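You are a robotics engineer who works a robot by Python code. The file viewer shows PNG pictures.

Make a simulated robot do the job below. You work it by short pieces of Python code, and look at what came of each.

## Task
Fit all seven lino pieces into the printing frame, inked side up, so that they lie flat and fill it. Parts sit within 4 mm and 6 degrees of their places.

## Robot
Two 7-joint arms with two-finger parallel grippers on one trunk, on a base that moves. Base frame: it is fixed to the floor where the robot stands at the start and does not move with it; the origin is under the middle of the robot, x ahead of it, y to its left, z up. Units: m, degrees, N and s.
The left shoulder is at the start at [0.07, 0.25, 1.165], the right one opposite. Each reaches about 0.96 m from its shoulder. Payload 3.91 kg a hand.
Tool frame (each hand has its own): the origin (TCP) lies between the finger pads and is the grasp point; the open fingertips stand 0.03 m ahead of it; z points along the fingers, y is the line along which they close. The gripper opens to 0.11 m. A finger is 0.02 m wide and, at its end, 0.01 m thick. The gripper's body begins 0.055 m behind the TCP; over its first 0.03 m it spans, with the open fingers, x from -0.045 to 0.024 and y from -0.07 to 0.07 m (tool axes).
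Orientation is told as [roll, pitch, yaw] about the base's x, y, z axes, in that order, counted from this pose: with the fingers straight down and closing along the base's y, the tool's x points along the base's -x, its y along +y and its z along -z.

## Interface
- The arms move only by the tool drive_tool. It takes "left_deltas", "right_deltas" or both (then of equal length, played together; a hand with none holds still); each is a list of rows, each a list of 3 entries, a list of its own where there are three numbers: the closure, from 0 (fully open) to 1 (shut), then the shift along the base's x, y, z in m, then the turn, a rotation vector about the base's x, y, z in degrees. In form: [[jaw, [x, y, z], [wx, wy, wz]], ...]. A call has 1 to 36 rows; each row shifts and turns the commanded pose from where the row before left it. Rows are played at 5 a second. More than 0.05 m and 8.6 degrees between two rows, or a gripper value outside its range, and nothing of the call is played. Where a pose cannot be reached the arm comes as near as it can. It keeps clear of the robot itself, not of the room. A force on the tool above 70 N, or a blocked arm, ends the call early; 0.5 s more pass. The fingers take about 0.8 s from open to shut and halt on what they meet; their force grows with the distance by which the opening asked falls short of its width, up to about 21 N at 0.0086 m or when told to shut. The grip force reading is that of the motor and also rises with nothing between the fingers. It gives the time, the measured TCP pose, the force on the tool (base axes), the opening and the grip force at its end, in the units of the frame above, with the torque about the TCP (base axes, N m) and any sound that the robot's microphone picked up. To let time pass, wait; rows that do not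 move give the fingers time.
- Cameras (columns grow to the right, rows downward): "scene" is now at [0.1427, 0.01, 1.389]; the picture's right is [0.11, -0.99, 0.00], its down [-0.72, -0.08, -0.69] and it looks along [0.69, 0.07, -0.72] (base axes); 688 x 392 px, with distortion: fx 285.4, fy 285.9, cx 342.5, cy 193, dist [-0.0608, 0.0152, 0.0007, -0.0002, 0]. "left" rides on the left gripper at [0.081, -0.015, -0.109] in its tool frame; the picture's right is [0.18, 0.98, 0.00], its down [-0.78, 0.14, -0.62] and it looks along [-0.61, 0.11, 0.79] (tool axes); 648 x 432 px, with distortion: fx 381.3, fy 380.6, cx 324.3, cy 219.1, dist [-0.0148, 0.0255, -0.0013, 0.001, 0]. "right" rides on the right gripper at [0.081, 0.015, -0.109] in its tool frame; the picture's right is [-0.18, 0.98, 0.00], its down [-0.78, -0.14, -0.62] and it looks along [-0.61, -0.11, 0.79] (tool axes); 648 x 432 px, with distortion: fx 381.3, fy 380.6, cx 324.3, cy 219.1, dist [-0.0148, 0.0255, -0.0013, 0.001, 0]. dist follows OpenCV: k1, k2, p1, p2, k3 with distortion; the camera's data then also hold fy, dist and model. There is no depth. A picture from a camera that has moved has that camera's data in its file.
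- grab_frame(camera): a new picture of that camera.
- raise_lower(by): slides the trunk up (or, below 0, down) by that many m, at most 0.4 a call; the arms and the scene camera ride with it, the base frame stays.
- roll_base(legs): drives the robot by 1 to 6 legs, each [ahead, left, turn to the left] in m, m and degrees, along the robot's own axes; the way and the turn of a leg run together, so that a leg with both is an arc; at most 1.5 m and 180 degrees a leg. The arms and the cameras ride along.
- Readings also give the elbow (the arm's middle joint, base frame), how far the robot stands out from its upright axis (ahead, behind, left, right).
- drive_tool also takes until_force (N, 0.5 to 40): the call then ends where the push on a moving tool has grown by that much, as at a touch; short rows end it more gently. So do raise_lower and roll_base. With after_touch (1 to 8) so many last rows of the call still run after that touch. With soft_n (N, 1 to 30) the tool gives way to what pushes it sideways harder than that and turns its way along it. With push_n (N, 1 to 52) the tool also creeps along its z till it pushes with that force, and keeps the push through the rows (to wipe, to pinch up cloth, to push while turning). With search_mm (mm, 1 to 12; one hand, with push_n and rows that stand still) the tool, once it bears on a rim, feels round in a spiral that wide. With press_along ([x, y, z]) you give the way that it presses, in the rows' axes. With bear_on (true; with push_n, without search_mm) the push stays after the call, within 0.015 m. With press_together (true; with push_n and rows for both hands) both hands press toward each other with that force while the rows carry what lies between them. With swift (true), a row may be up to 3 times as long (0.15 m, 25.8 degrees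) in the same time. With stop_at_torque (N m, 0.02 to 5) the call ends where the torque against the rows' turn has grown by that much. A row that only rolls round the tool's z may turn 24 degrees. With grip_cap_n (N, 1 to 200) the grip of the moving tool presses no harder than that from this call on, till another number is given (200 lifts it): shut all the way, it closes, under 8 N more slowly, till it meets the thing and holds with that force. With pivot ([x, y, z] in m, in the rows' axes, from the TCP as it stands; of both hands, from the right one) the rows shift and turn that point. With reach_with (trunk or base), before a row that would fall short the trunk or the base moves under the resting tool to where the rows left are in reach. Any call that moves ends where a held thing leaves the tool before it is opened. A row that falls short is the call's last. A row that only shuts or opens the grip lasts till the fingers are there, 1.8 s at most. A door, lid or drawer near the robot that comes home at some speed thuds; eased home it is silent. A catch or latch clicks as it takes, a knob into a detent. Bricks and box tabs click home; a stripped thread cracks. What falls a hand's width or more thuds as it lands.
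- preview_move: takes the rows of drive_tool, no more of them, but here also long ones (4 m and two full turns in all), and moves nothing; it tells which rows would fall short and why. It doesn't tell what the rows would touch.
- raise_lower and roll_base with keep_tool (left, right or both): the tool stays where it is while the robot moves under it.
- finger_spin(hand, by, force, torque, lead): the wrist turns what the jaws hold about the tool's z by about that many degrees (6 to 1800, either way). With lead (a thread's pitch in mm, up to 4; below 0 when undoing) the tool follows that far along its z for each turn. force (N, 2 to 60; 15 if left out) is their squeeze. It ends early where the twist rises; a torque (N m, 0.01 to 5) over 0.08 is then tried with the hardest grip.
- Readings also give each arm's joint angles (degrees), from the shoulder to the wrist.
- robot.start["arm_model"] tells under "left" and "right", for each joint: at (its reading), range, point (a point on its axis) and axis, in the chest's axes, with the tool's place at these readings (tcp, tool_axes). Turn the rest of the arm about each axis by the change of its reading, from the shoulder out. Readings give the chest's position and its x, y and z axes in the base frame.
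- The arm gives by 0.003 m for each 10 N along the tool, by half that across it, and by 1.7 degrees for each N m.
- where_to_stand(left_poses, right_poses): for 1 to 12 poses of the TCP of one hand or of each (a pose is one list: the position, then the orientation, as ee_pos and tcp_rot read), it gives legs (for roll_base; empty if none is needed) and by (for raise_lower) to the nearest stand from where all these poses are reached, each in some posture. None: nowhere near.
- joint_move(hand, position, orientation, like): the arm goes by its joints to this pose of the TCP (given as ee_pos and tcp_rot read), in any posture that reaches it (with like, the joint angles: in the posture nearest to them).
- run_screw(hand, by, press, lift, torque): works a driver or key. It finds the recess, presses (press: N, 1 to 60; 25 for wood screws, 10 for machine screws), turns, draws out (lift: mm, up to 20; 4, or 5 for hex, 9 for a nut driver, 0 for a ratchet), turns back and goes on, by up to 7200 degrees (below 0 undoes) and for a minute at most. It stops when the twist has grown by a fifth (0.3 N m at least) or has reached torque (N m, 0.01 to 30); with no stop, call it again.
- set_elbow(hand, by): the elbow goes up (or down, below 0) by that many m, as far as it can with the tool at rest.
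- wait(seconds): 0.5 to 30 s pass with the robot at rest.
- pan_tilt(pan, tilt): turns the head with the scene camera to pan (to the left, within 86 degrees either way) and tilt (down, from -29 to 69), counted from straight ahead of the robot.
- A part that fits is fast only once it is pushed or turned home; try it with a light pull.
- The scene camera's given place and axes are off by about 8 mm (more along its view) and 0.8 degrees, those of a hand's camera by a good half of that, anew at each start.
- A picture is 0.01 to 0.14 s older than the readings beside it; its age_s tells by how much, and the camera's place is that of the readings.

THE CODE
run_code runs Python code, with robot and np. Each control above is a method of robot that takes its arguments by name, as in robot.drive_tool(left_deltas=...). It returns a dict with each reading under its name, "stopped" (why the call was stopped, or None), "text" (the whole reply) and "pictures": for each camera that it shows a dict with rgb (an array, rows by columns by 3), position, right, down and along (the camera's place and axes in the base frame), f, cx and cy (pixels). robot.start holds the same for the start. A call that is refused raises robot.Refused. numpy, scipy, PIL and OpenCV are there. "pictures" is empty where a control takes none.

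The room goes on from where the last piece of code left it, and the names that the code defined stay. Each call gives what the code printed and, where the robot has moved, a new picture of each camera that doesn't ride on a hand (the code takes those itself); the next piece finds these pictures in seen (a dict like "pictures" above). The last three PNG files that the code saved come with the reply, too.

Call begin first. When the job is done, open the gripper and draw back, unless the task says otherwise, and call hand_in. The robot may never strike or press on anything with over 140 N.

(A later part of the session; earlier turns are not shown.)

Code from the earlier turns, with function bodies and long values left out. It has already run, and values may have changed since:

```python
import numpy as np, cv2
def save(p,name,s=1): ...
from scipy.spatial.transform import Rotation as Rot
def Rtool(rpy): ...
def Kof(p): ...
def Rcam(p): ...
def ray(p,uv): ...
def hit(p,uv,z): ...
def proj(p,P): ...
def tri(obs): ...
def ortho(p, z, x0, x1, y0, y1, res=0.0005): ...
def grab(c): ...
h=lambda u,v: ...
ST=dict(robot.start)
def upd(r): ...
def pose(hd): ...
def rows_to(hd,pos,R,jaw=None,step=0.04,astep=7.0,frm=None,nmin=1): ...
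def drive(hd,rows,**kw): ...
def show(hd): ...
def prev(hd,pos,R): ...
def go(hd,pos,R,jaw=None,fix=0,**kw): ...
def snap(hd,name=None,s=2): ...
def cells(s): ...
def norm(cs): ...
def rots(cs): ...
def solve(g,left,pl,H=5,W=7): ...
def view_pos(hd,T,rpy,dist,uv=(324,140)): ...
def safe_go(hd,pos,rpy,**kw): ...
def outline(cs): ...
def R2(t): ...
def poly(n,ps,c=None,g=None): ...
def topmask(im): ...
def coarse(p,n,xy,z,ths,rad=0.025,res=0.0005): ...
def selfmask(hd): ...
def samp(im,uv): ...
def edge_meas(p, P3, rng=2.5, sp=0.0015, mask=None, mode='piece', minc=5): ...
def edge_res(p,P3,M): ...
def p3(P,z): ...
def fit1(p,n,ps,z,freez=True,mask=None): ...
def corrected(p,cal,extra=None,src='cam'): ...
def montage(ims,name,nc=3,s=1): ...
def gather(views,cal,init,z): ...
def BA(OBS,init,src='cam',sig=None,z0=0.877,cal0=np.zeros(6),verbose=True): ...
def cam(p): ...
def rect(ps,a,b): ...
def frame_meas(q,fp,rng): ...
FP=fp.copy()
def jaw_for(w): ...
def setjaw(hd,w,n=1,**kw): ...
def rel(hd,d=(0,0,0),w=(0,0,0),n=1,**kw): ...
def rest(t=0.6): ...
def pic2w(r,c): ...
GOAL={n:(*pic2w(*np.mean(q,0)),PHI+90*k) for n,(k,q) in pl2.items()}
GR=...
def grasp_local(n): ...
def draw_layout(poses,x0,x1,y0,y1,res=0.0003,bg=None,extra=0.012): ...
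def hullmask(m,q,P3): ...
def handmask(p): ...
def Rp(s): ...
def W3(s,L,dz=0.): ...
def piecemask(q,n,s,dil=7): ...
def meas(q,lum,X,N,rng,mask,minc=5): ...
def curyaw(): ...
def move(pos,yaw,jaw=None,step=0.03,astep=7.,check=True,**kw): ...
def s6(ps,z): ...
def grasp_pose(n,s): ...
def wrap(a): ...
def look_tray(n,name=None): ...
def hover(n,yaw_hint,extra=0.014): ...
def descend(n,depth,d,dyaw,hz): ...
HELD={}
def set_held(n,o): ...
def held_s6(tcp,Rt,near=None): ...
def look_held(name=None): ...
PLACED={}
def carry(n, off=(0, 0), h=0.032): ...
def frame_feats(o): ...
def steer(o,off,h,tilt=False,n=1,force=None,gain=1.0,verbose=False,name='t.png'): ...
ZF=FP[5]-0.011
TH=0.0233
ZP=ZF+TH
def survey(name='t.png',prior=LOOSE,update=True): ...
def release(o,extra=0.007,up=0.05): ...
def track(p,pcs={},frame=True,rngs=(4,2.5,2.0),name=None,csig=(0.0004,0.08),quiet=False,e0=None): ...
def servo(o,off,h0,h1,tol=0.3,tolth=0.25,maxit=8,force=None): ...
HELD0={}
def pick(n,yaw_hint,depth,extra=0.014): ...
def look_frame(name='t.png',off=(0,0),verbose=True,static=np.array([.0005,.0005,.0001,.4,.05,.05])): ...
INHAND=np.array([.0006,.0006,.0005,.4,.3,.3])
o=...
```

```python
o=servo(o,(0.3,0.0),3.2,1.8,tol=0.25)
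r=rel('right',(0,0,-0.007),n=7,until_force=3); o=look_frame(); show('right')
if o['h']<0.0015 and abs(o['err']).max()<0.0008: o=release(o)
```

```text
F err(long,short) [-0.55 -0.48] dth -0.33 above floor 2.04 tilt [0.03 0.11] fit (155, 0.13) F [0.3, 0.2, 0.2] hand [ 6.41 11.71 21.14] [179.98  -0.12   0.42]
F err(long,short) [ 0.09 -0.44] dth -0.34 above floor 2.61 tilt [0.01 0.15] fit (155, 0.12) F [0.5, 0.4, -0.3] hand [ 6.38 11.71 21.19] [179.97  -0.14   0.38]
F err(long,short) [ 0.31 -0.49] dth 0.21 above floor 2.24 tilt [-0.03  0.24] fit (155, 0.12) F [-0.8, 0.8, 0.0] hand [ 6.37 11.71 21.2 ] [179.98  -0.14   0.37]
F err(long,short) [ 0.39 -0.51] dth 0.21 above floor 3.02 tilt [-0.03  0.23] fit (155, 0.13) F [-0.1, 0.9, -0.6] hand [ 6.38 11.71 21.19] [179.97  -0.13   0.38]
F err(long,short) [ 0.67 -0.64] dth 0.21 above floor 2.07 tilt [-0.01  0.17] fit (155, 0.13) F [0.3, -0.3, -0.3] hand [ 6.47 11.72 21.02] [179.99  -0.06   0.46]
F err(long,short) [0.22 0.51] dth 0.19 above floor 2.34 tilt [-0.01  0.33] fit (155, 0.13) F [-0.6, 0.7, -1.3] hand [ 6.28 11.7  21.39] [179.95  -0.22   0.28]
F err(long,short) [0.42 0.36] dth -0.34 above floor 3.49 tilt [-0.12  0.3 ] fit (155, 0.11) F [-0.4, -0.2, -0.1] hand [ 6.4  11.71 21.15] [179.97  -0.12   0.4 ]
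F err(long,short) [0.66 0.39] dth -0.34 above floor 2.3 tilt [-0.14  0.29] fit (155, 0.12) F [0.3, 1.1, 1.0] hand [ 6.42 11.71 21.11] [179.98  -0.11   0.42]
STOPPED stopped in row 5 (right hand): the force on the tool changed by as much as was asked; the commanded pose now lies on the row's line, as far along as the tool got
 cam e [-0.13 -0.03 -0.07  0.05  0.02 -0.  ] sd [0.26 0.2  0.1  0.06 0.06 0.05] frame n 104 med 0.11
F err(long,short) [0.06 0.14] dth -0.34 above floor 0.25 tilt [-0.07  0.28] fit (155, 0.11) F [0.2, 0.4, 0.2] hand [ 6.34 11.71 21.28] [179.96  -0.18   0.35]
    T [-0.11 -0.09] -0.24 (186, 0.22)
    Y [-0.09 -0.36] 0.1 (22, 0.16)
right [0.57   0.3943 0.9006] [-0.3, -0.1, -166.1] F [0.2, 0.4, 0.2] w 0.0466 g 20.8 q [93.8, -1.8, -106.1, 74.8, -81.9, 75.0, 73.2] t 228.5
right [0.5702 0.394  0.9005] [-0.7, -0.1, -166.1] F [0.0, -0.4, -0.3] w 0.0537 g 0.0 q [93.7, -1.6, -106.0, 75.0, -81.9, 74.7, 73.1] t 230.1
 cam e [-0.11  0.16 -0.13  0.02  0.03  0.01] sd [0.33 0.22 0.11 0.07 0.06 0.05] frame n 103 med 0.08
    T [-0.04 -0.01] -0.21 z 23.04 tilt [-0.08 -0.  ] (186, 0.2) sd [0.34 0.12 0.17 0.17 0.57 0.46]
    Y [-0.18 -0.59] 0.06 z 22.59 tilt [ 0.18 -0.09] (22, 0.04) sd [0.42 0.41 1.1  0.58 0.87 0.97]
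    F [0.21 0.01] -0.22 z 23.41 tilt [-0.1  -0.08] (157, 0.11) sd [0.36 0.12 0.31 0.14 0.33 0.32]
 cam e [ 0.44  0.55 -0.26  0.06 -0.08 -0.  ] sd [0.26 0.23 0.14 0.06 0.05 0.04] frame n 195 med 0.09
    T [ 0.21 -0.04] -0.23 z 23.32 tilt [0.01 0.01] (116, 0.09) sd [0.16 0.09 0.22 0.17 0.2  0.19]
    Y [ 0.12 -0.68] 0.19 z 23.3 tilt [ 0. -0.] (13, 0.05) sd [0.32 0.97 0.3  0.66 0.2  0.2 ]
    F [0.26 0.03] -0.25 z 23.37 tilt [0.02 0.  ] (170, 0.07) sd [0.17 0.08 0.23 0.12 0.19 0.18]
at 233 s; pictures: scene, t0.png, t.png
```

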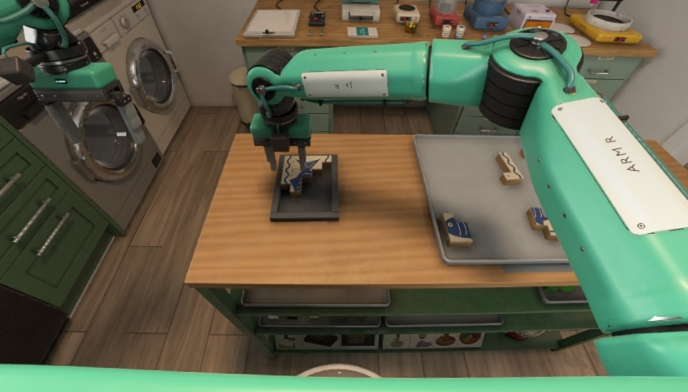

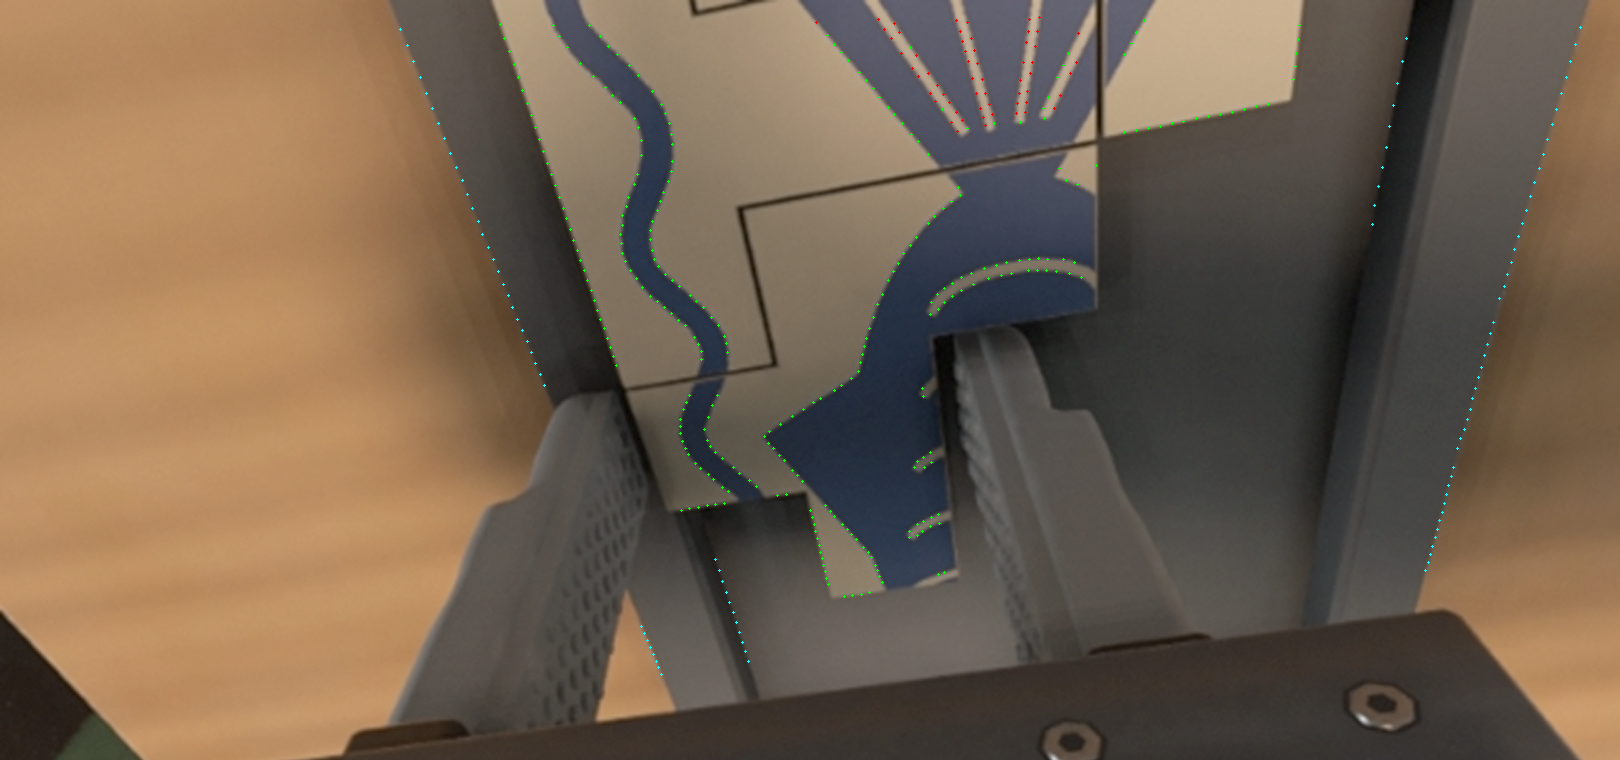

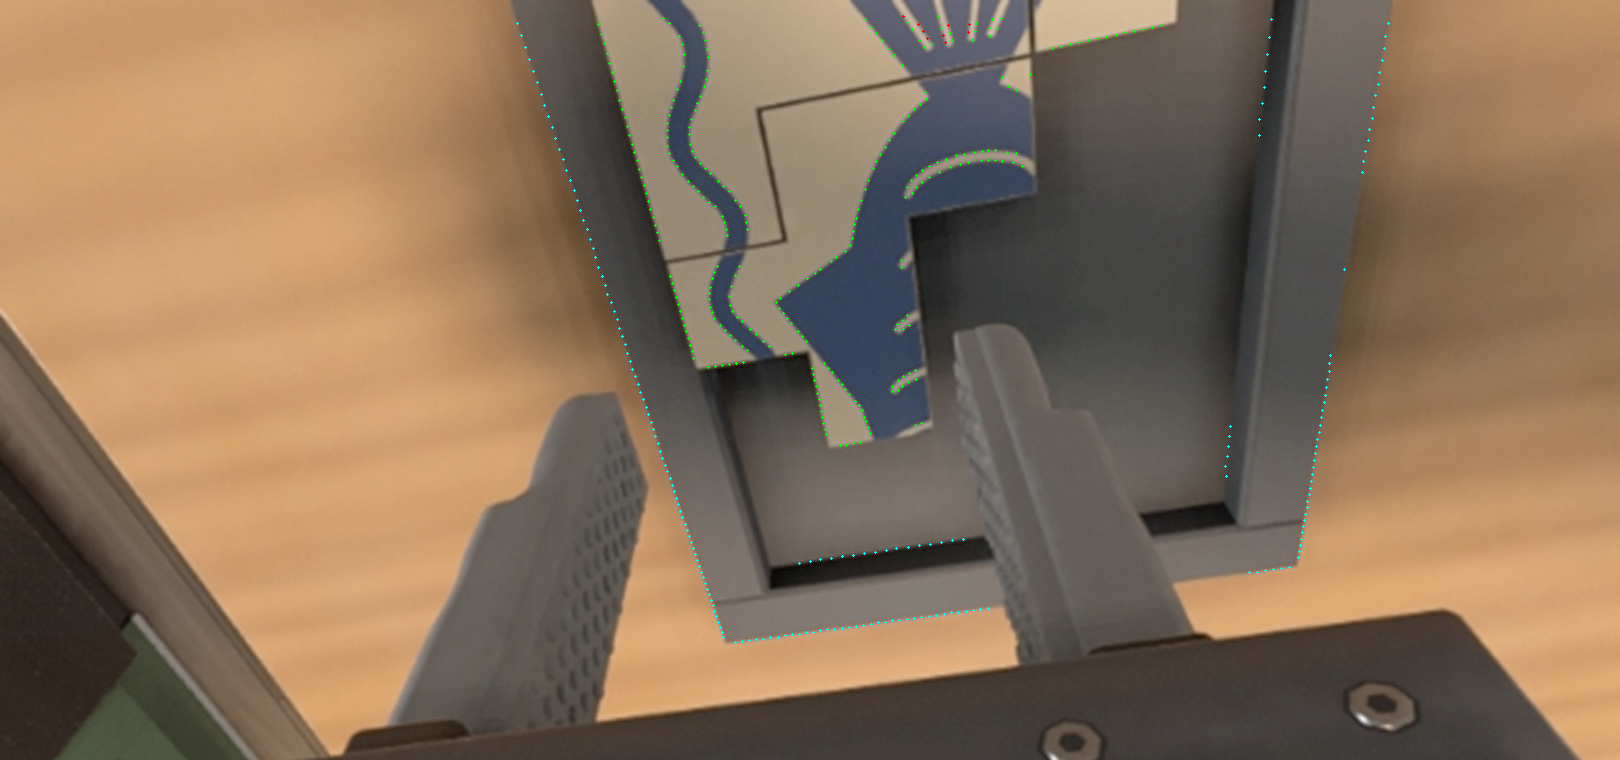

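```python
GR['W']=(3.5,4.04,'v',2,14.2)
pick('W',-84.5,0.005,extra=0.012)
```

```text
right [ 0.5807 -0.2027  0.9204] [0.2, 0.3, -84.7] F [-0.7, 0.2, 0.4] w 0.0594 g 0.1 q [97.1, 81.4, -106.7, 114.3, -93.1, 80.3, -50.3] t 240.2
W pose [ 586.84 -196.04  878.69    5.51    0.02   -0.  ] (214, 0.09) off [-0.53  0.16] dyaw 0.21 tips above top 11.73
W pose [ 587.47 -195.58  878.09    5.51    0.03   -0.01] (214, 0.09) off [-0.07 -0.41] dyaw 0.21 tips above top 3.26
W pose [ 586.48 -196.33  877.92    5.52    0.04   -0.01] (214, 0.11) off [ 0.21 -0.56] dyaw 0.22 tips above top -5.45
right [ 0.5796 -0.2022  0.9019] [0.2, 0.3, -84.7] F [-1.3, 0.9, 0.2] w 0.0594 g 0.0 q [95.2, 81.0, -107.4, 114.0, -94.3, 78.1, -50.0] t 243.5
right [ 0.5809 -0.2021  0.9019] [0.1, 0.1, -84.6] F [-0.7, 0.2, -0.4] w 0.0469 g 21.3 q [95.1, 80.8, -107.3, 113.8, -94.2, 78.1, -50.1] t 245.2
W pose [ 587.42 -195.92  878.43    5.29    0.01   -0.01] (193, 0.1) off [-0.12 -0.19] dyaw -0.11 tips above top -6.33
(array([ 5.56,  7.06, 23.69]), array([89.89, -0.07, -0.09]))
in hand (array([ 5.53,  7.05, 23.76]), array([89.9 , -0.05, -0.09])) (193, 0.13) tilt [ 0.05 -0.  ] sd [0.36 0.36 0.36 0.11 0.22 0.23]
in hand (array([ 5.55,  7.06, 23.71]), array([89.89, -0.07, -0.09])) (176, 0.12) tilt [ 0.03 -0.  ] sd [0.36 0.36 0.36 0.12 0.22 0.24]
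right [ 0.5801 -0.2023  0.9742] [0.1, 0.1, -84.6] F [-0.3, 0.7, -0.1] w 0.0469 g 21.3 q [99.9, 81.9, -101.1, 115.0, -89.3, 87.9, -50.4] t 248.9
at 249 s; pictures: scene, t0.png, t.png
```

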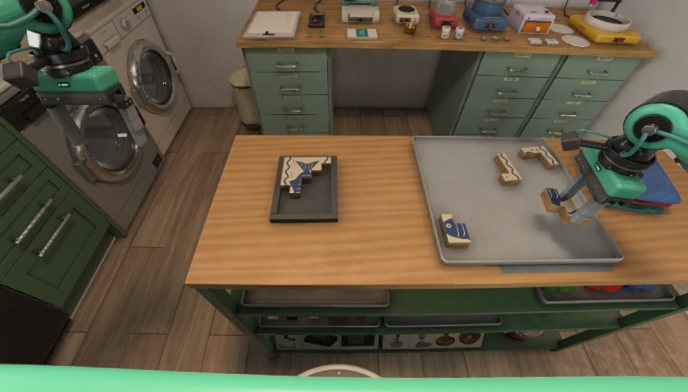

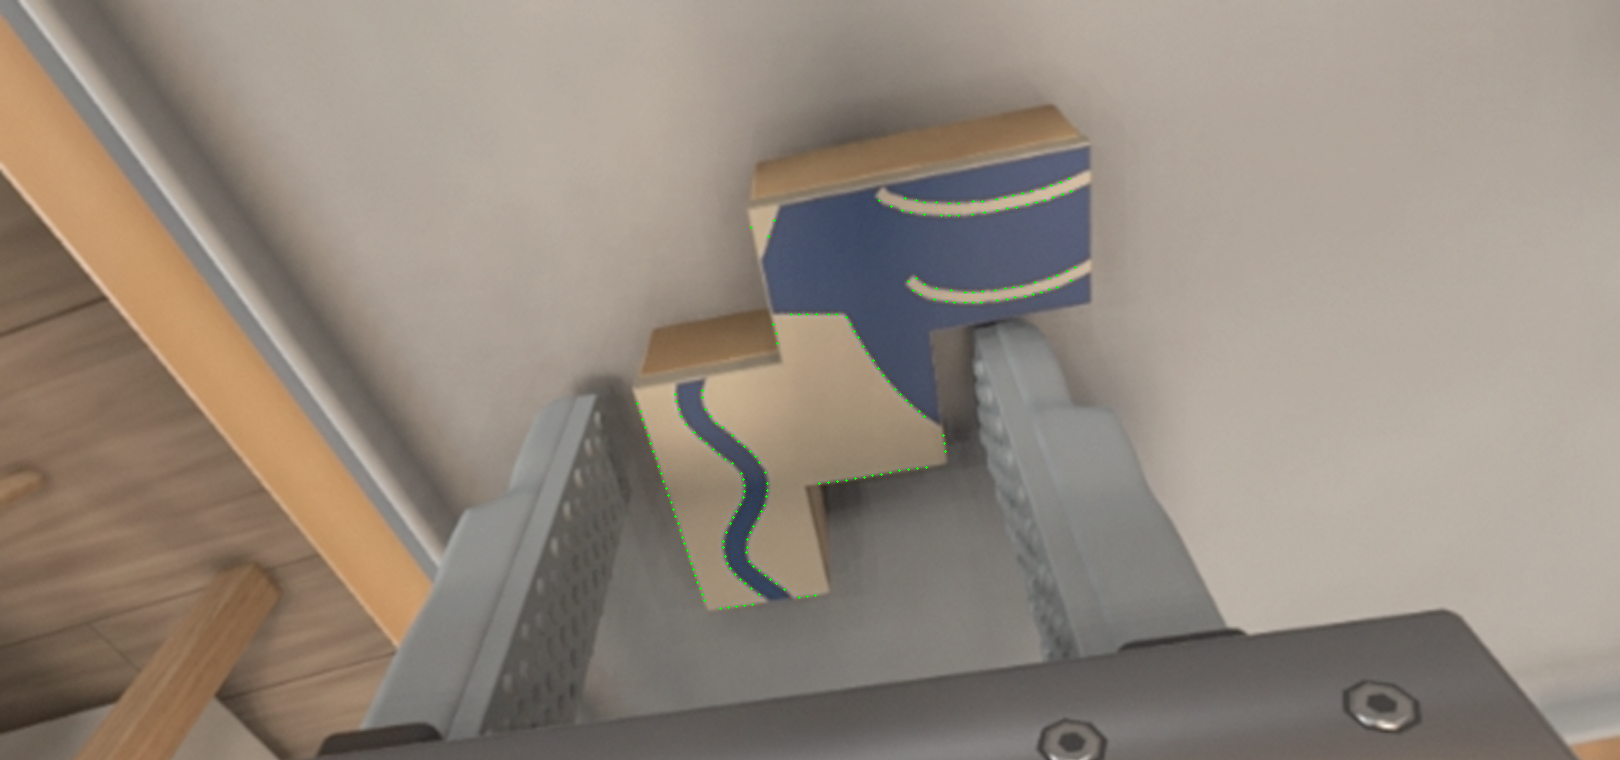

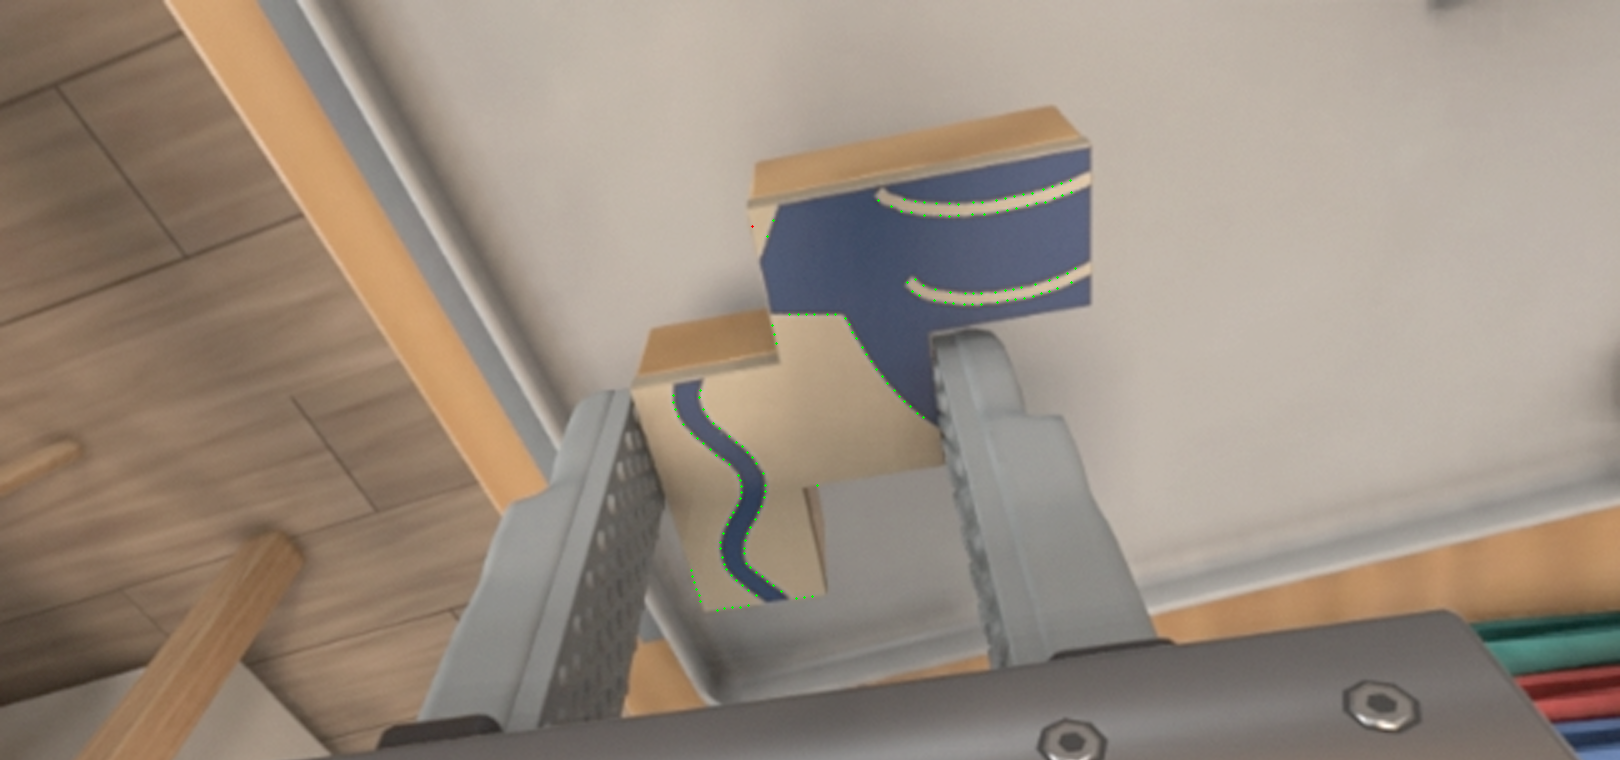

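```python
def steer(o,off,h,tilt=False,n=1,force=None,gain=1.0,verbose=False,name='t.png'):
    d=R2(FP[2])@(np.array(off)*1e-3-o['err'])*gain; dz=h*1e-3-o['h']
    w=np.array([0,0,-o['dth']*0.8 if abs(o['dth'])>0.3 else 0.])
    if tilt and np.linalg.norm(o['tilt'])>0.35: w[:2]=-o['tilt']*0.8
    r=o['tcp']-o['bot']; dd=Rot.from_rotvec(w,degrees=True).apply(r)-r
    kw={} if force is None else {'until_force':force}
    rel('right',np.r_[d,dz]+dd,w,n=n,**kw)
    return look_frame(name,verbose=verbose)
def servo(o,off,h0,h1,tol=0.3,tolth=0.36,maxit=8,force=None):
    for i in range(maxit):
        e=np.array(off)-o['err']*1e3
        if abs(e).max()<tol and abs(o['dth'])<tolth: break
        h=h0 if abs(o['h']*1e3-h0)>abs(o['h']*1e3-h1) else h1
        o=steer(o,off,h,gain=0.8 if abs(e).max()>1 else 0.55,force=force)
    return o
carry('W',off=np.array([-0.002,-0.002]),h=0.034)
o=look_frame()
o=steer(o,(-2,-2),27,tilt=True)
if abs(o['err']*1e3+2).max()<1.0:
    o=steer(o,(-2,-2),15,n=4,force=3,gain=0.5,verbose=True)
    if o['h']<0.017: o=servo(o,(0.1,-0.1),14.7,13.2)
```

```text
right [0.613  0.3284 0.9363] [0.2, 0.2, 14.2] F [0.5, 0.0, -0.2] w 0.0469 g 20.7 q [92.4, 8.2, -99.4, 79.4, -85.9, 81.3, -111.5] t 255.6
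 cam e [-0.15  0.57 -0.75  0.03  0.05 -0.01] sd [0.25 0.22 0.17 0.06 0.06 0.05] frame n 98 med 0.08
W err(long,short) [-0.8  -2.16] dth -0.06 above floor 33.08 tilt [0.16 0.28] fit (176, 0.15) F [0.2, 0.4, 0.3] hand [ 5.64  7.09 23.52] [89.95 -0.01 -0.01]
    T [ 0.08 -0.31] -0.25 (150, 0.11)
    Y [-0.13 -0.61] 0.13 (42, 0.04)
    F [ 0.04 -0.22] -0.25 (79, 0.11)
W err(long,short) [-2.38 -1.92] dth -0.05 above floor 27.01 tilt [0.15 0.3 ] fit (174, 0.14) F [0.0, 0.0, 0.3] hand [ 5.67  7.09 23.47] [89.94  0.02 -0.01]
 cam e [ 0.2   0.21 -0.29  0.04 -0.04 -0.03] sd [0.25 0.21 0.14 0.06 0.06 0.05] frame n 76 med 0.08
W err(long,short) [-2.19 -2.21] dth -0.11 above floor 15.69 tilt [0.08 0.28] fit (173, 0.13) F [0.7, -0.3, -1.0] hand [ 5.62  7.07 23.6 ] [89.92 -0.   -0.08]
    T [ 0.   -0.35] -0.26 (148, 0.13)
    Y [-0.27 -0.58] 0.13 (80, 0.05)
    F [ 0.01 -0.22] -0.27 (102, 0.17)
W err(long,short) [-0.29  0.01] dth -0.06 above floor 13.53 tilt [0.13 0.44] fit (172, 0.13) F [0.1, 0.2, 0.2] hand [ 5.78  7.11 23.23] [89.96  0.1   0.03]
W err(long,short) [ 0.11 -0.  ] dth -0.1 above floor 13.95 tilt [0.09 0.22] fit (172, 0.13) F [-0.7, 0.2, -0.7] hand [ 5.65  7.08 23.52] [89.93 -0.05 -0.01]
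at 261 s; pictures: scene, t.png
```

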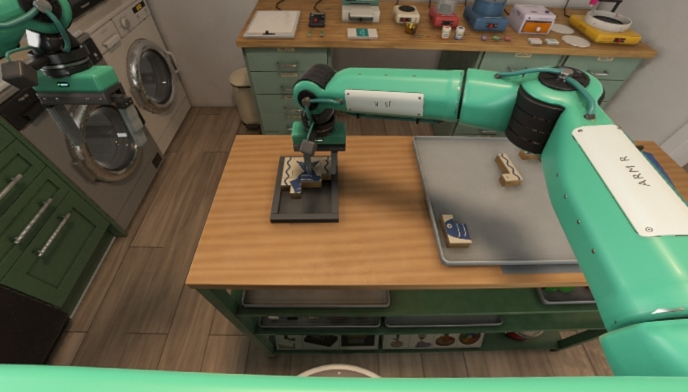

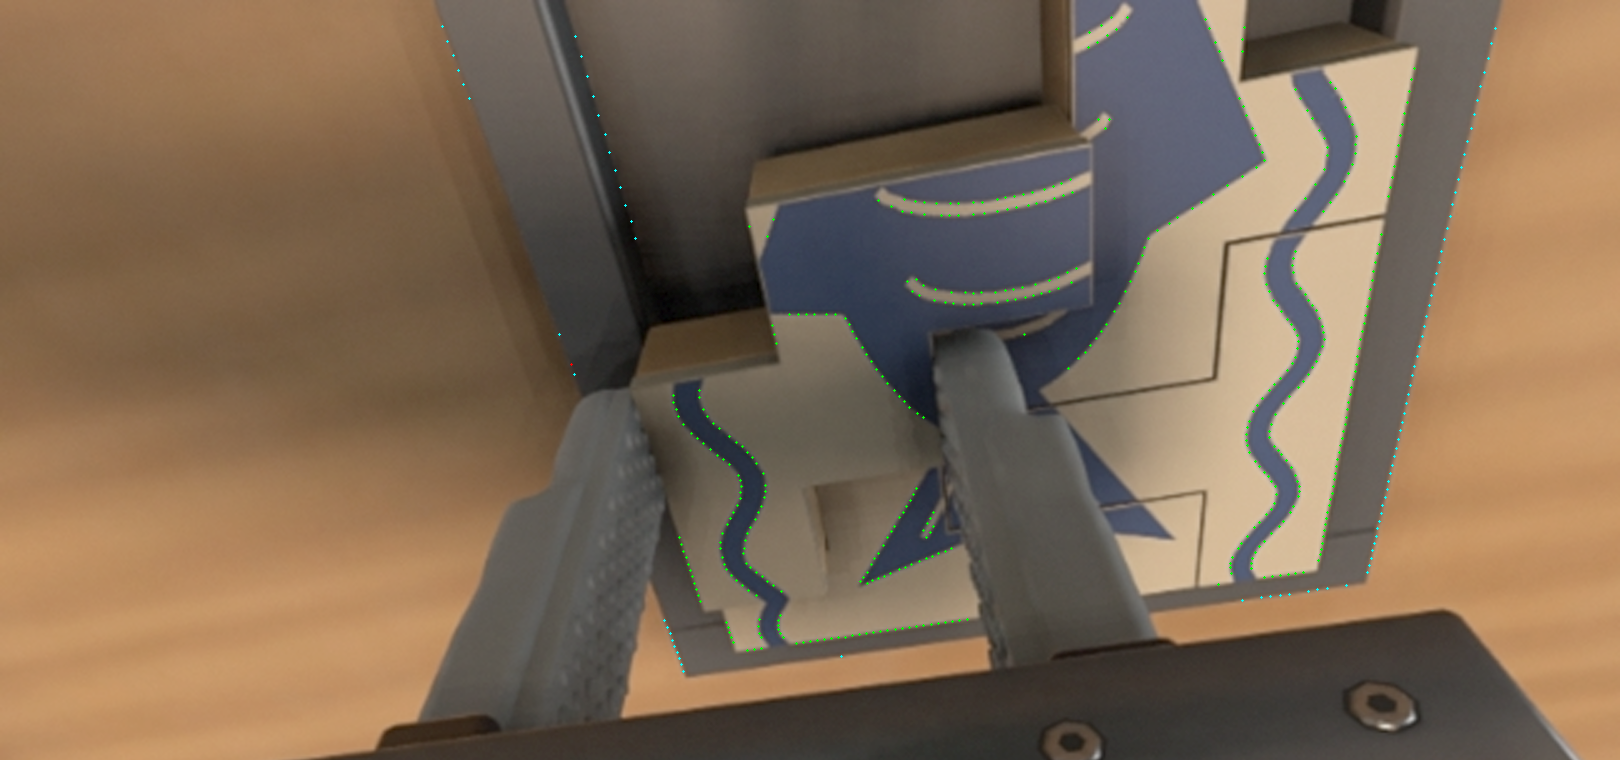

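```python
r=rel('right',(0,0,0.0072-o['h']),n=5,until_force=3); o=look_frame(); show('right')
print('tips above the tops',(o['tcp'][2]-0.0295-ZP)*1e3)
```

```text
cam e [ 0.21  0.47 -0.54  0.06 -0.   -0.04] sd [0.25 0.21 0.13 0.06 0.06 0.05] frame n 86 med 0.06
W err(long,short) [ 0.16 -0.42] dth -0.12 above floor 7.76 tilt [0.13 0.22] fit (172, 0.13) F [-0.1, -0.6, -0.3] hand [ 5.65  7.08 23.52] [89.91  0.01 -0.08]
    T [-0.06 -0.39] -0.24 (143, 0.14)
    Y [-0.2  -0.53] 0.04 (64, 0.04)
    F [-0.08 -0.22] -0.06 (102, 0.15)
right [0.6129 0.3304 0.9107] [0.2, 0.2, 14.2] F [-0.1, -0.6, -0.3] w 0.0469 g 20.7 q [90.4, 7.6, -100.4, 78.4, -87.4, 79.7, -111.7] t 262.8
tips above the tops 1.7248301888903583
at 263 s; pictures: scene, t.png
```

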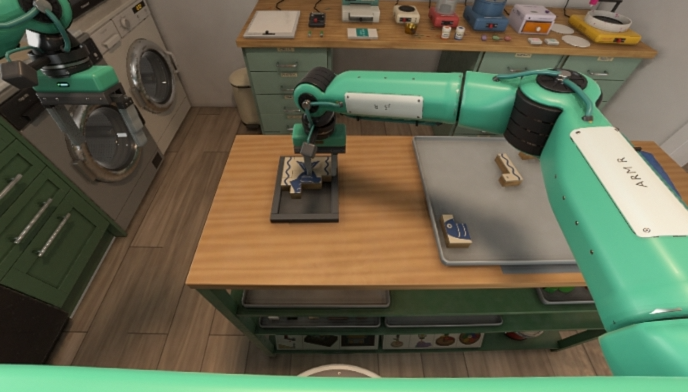

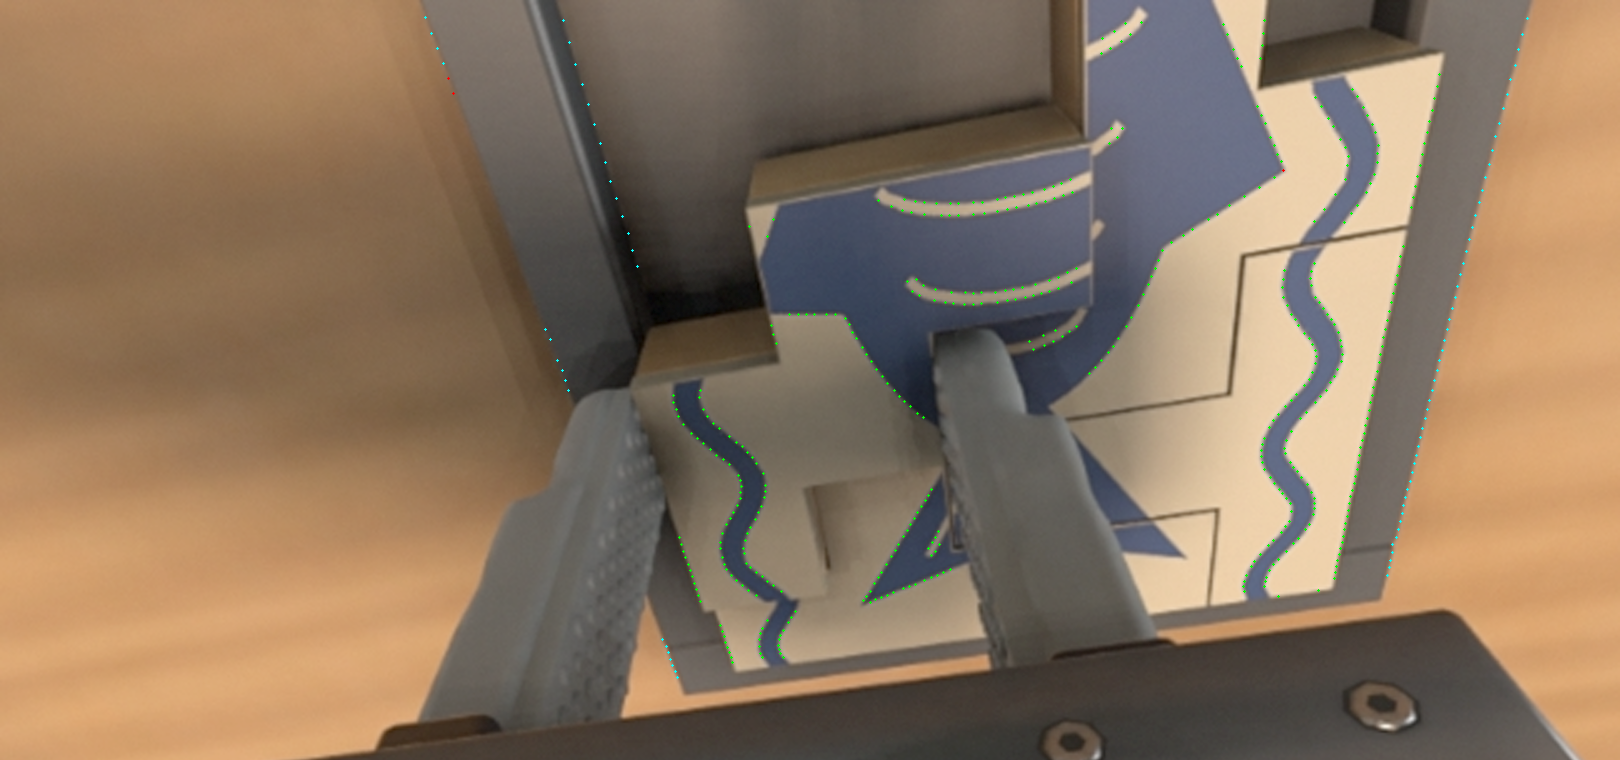

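```python
r=rel('right',(0,0,-0.001),n=1,until_force=2.5); o=look_frame(verbose=False); print('tips above the tops',(o['tcp'][2]-0.0295-ZP)*1e3)
o=release(o,extra=0.006); print(ST['text'][-300:])
```

```text
W err(long,short) [ 0.32 -0.38] dth -0.14 above floor 6.55 tilt [0.08 0.2 ] fit (169, 0.12) F [0.3, 0.3, -0.2] hand [ 5.64  7.08 23.54] [89.91 -0.01 -0.07]
tips above the tops 0.5422159373054125
right [0.6131 0.3313 0.9094] [0.1, 0.3, 14.2] F [0.8, -0.4, 1.1] w 0.0528 g 0.0 q [90.3, 7.6, -100.5, 78.3, -87.4, 79.7, -111.8] t 265.1
 cam e [ 0.07 -0.08 -0.48 -0.01 -0.02 -0.03] sd [0.32 0.23 0.13 0.07 0.06 0.05] frame n 84 med 0.07
    T [ 0.16 -0.03] -0.31 z 22.88 tilt [-0.52 -0.24] (138, 0.09) sd [0.46 0.46 0.83 0.27 0.65 0.42]
    Y [-0.06 -0.38] 0.04 z 23.17 tilt [0.08 0.05] (81, 0.04) sd [0.72 0.14 0.79 0.35 0.58 0.78]
    F [-0.07 -0.05] -0.11 z 23.21 tilt [-0.15 -0.26] (108, 0.15) sd [0.34 0.25 0.49 0.22 0.37 0.47]
    W [ 0.29 -0.4 ] 0.21 z 23.18 tilt [-0.15  0.1 ] (187, 0.1) sd [0.36 0.12 0.38 0.12 0.45 0.35]
 cam e [-0.08  0.54 -1.5   0.03  0.07  0.02] sd [0.26 0.24 0.17 0.06 0.06 0.05] frame n 133 med 0.07
    T [ 0.15 -0.22] -0.23 z 23.28 tilt [-0.02 -0.02] (157, 0.09) sd [0.17 0.14 0.26 0.13 0.18 0.18]
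    Y [ 0.19 -0.45] -0.01 z 23.32 tilt [-0.01  0.01] (113, 0.05) sd [0.25 0.1  0.29 0.24 0.19 0.19]
    F [ 0.15 -0.09] 0.01 z 23.42 tilt [ 0. -0.] (119, 0.1) sd [0.14 0.13 0.25 0.2  0.19 0.2 ]
    W [ 0.52 -0.55] 0.24 z 23.4 tilt [-0.03  0.  ] (187, 0.09) sd [0.15 0.1  0.25 0.12 0.19 0.18]
342, 1.1932]
trunk travel left (down, up): [-0.604, 0.336]
robot x, y, heading: [0.0217, 0.1507, 11.9]
stands out: [0.664, 0.29, 0.688, 0.356]
chest position: [0.0297, 0.1523, 1.1671]
chest axes: [[0.9781, 0.208, -0.004], [-0.208, 0.9781, -0.0017], [0.0036, 0.0025, 1.0]]
head pan, tilt: [-0.1, 49.9]
at 268 s; pictures: scene, t0.png, t.png
```

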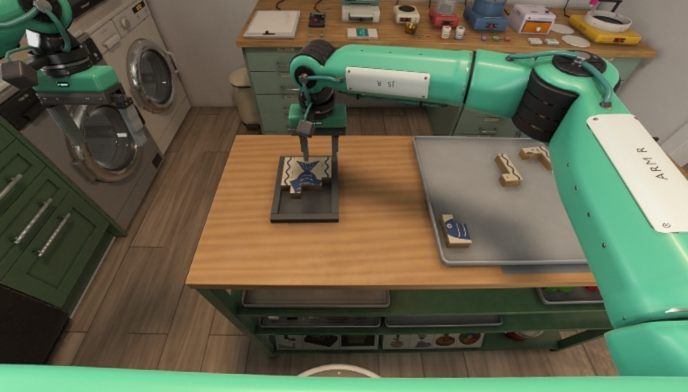

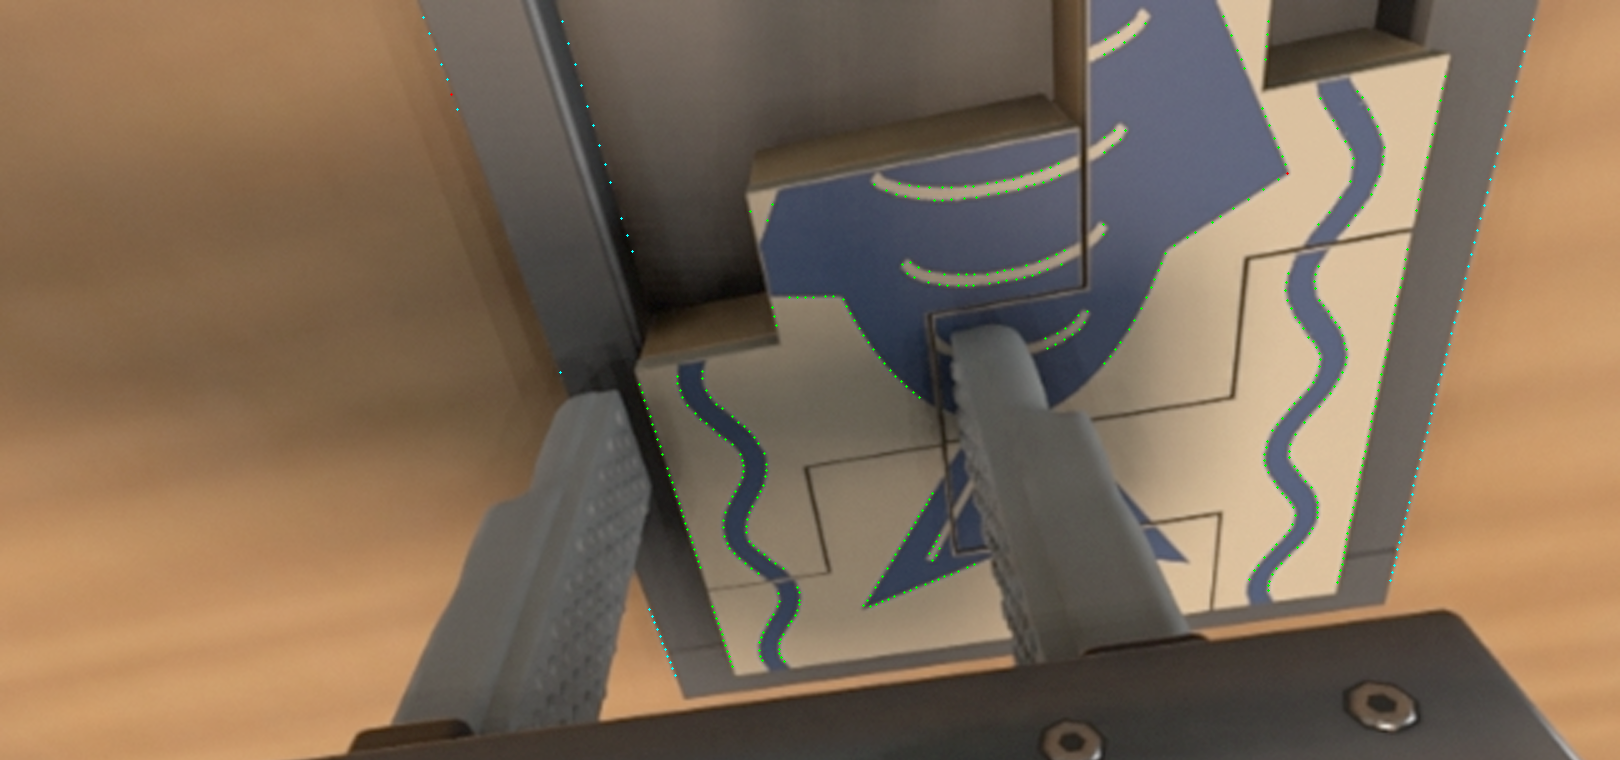

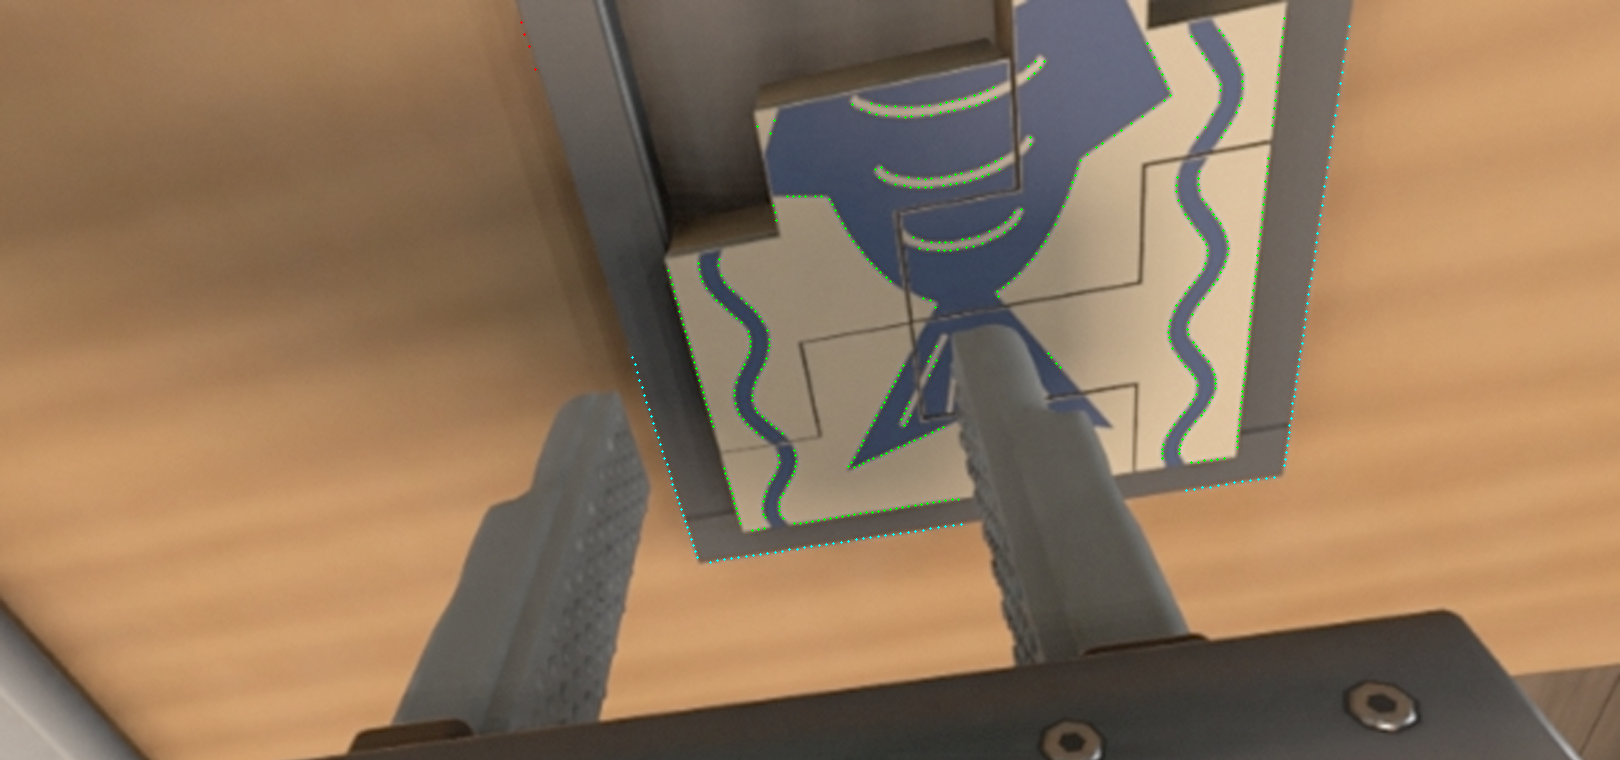

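```python
pick('P',-76.7,0.008,extra=0.012)
```

```text
right [0.5268 0.0193 0.921 ] [0.2, 0.2, -76.6] F [-0.2, 0.2, 0.2] w 0.0826 g 0.0 q [95.4, 54.9, -105.7, 124.7, -94.1, 78.6, -21.5] t 273.3
P pose [524.02   9.94 878.65  13.4   -0.     0.01] (206, 0.07) off [-0.52  0.88] dyaw -0.0 tips above top 12.59
P pose [524.43  10.01 878.    13.46   0.01   0.01] (206, 0.08) off [0.58 0.02] dyaw 0.06 tips above top 3.1
P pose [523.93  10.15 878.8   13.38  -0.01   0.01] (206, 0.07) off [0.79 0.36] dyaw -0.02 tips above top -8.28
right [0.5255 0.0201 0.9006] [0.2, 0.2, -76.6] F [-0.5, 0.7, -0.4] w 0.0826 g 0.0 q [93.5, 54.3, -107.5, 124.2, -96.9, 76.4, -20.9] t 277.1
right [0.5261 0.0204 0.9005] [-0.1, 0.2, -76.7] F [-0.8, -0.5, 0.1] w 0.0707 g 20.8 q [93.5, 54.2, -107.5, 124.0, -96.7, 76.5, -21.0] t 278.6
P pose [523.66  10.25 879.08  13.35  -0.01   0.04] (176, 0.08) off [0.   0.16] dyaw 0.04 tips above top -8.85
(array([-9.41, -4.75, 21.12]), array([90.05, -0.22,  0.03]))
in hand (array([-9.42, -4.74, 21.12]), array([90.04, -0.18, -0.11])) (176, 0.08) tilt [-0.03  0.2 ] sd [0.36 0.37 0.36 0.17 0.23 0.22]
in hand (array([-9.42, -4.73, 21.11]), array([89.99, -0.18, -0.08])) (172, 0.08) tilt [-0.02  0.17] sd [0.36 0.37 0.36 0.17 0.23 0.23]
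right [0.5264 0.0206 0.9722] [-0.1, 0.2, -76.7] F [-0.2, 0.0, -0.2] w 0.0707 g 21.7 q [99.4, 55.4, -102.1, 125.3, -88.3, 83.1, -22.0] t 283.0
at 283 s; pictures: scene, t0.png, t.png
```

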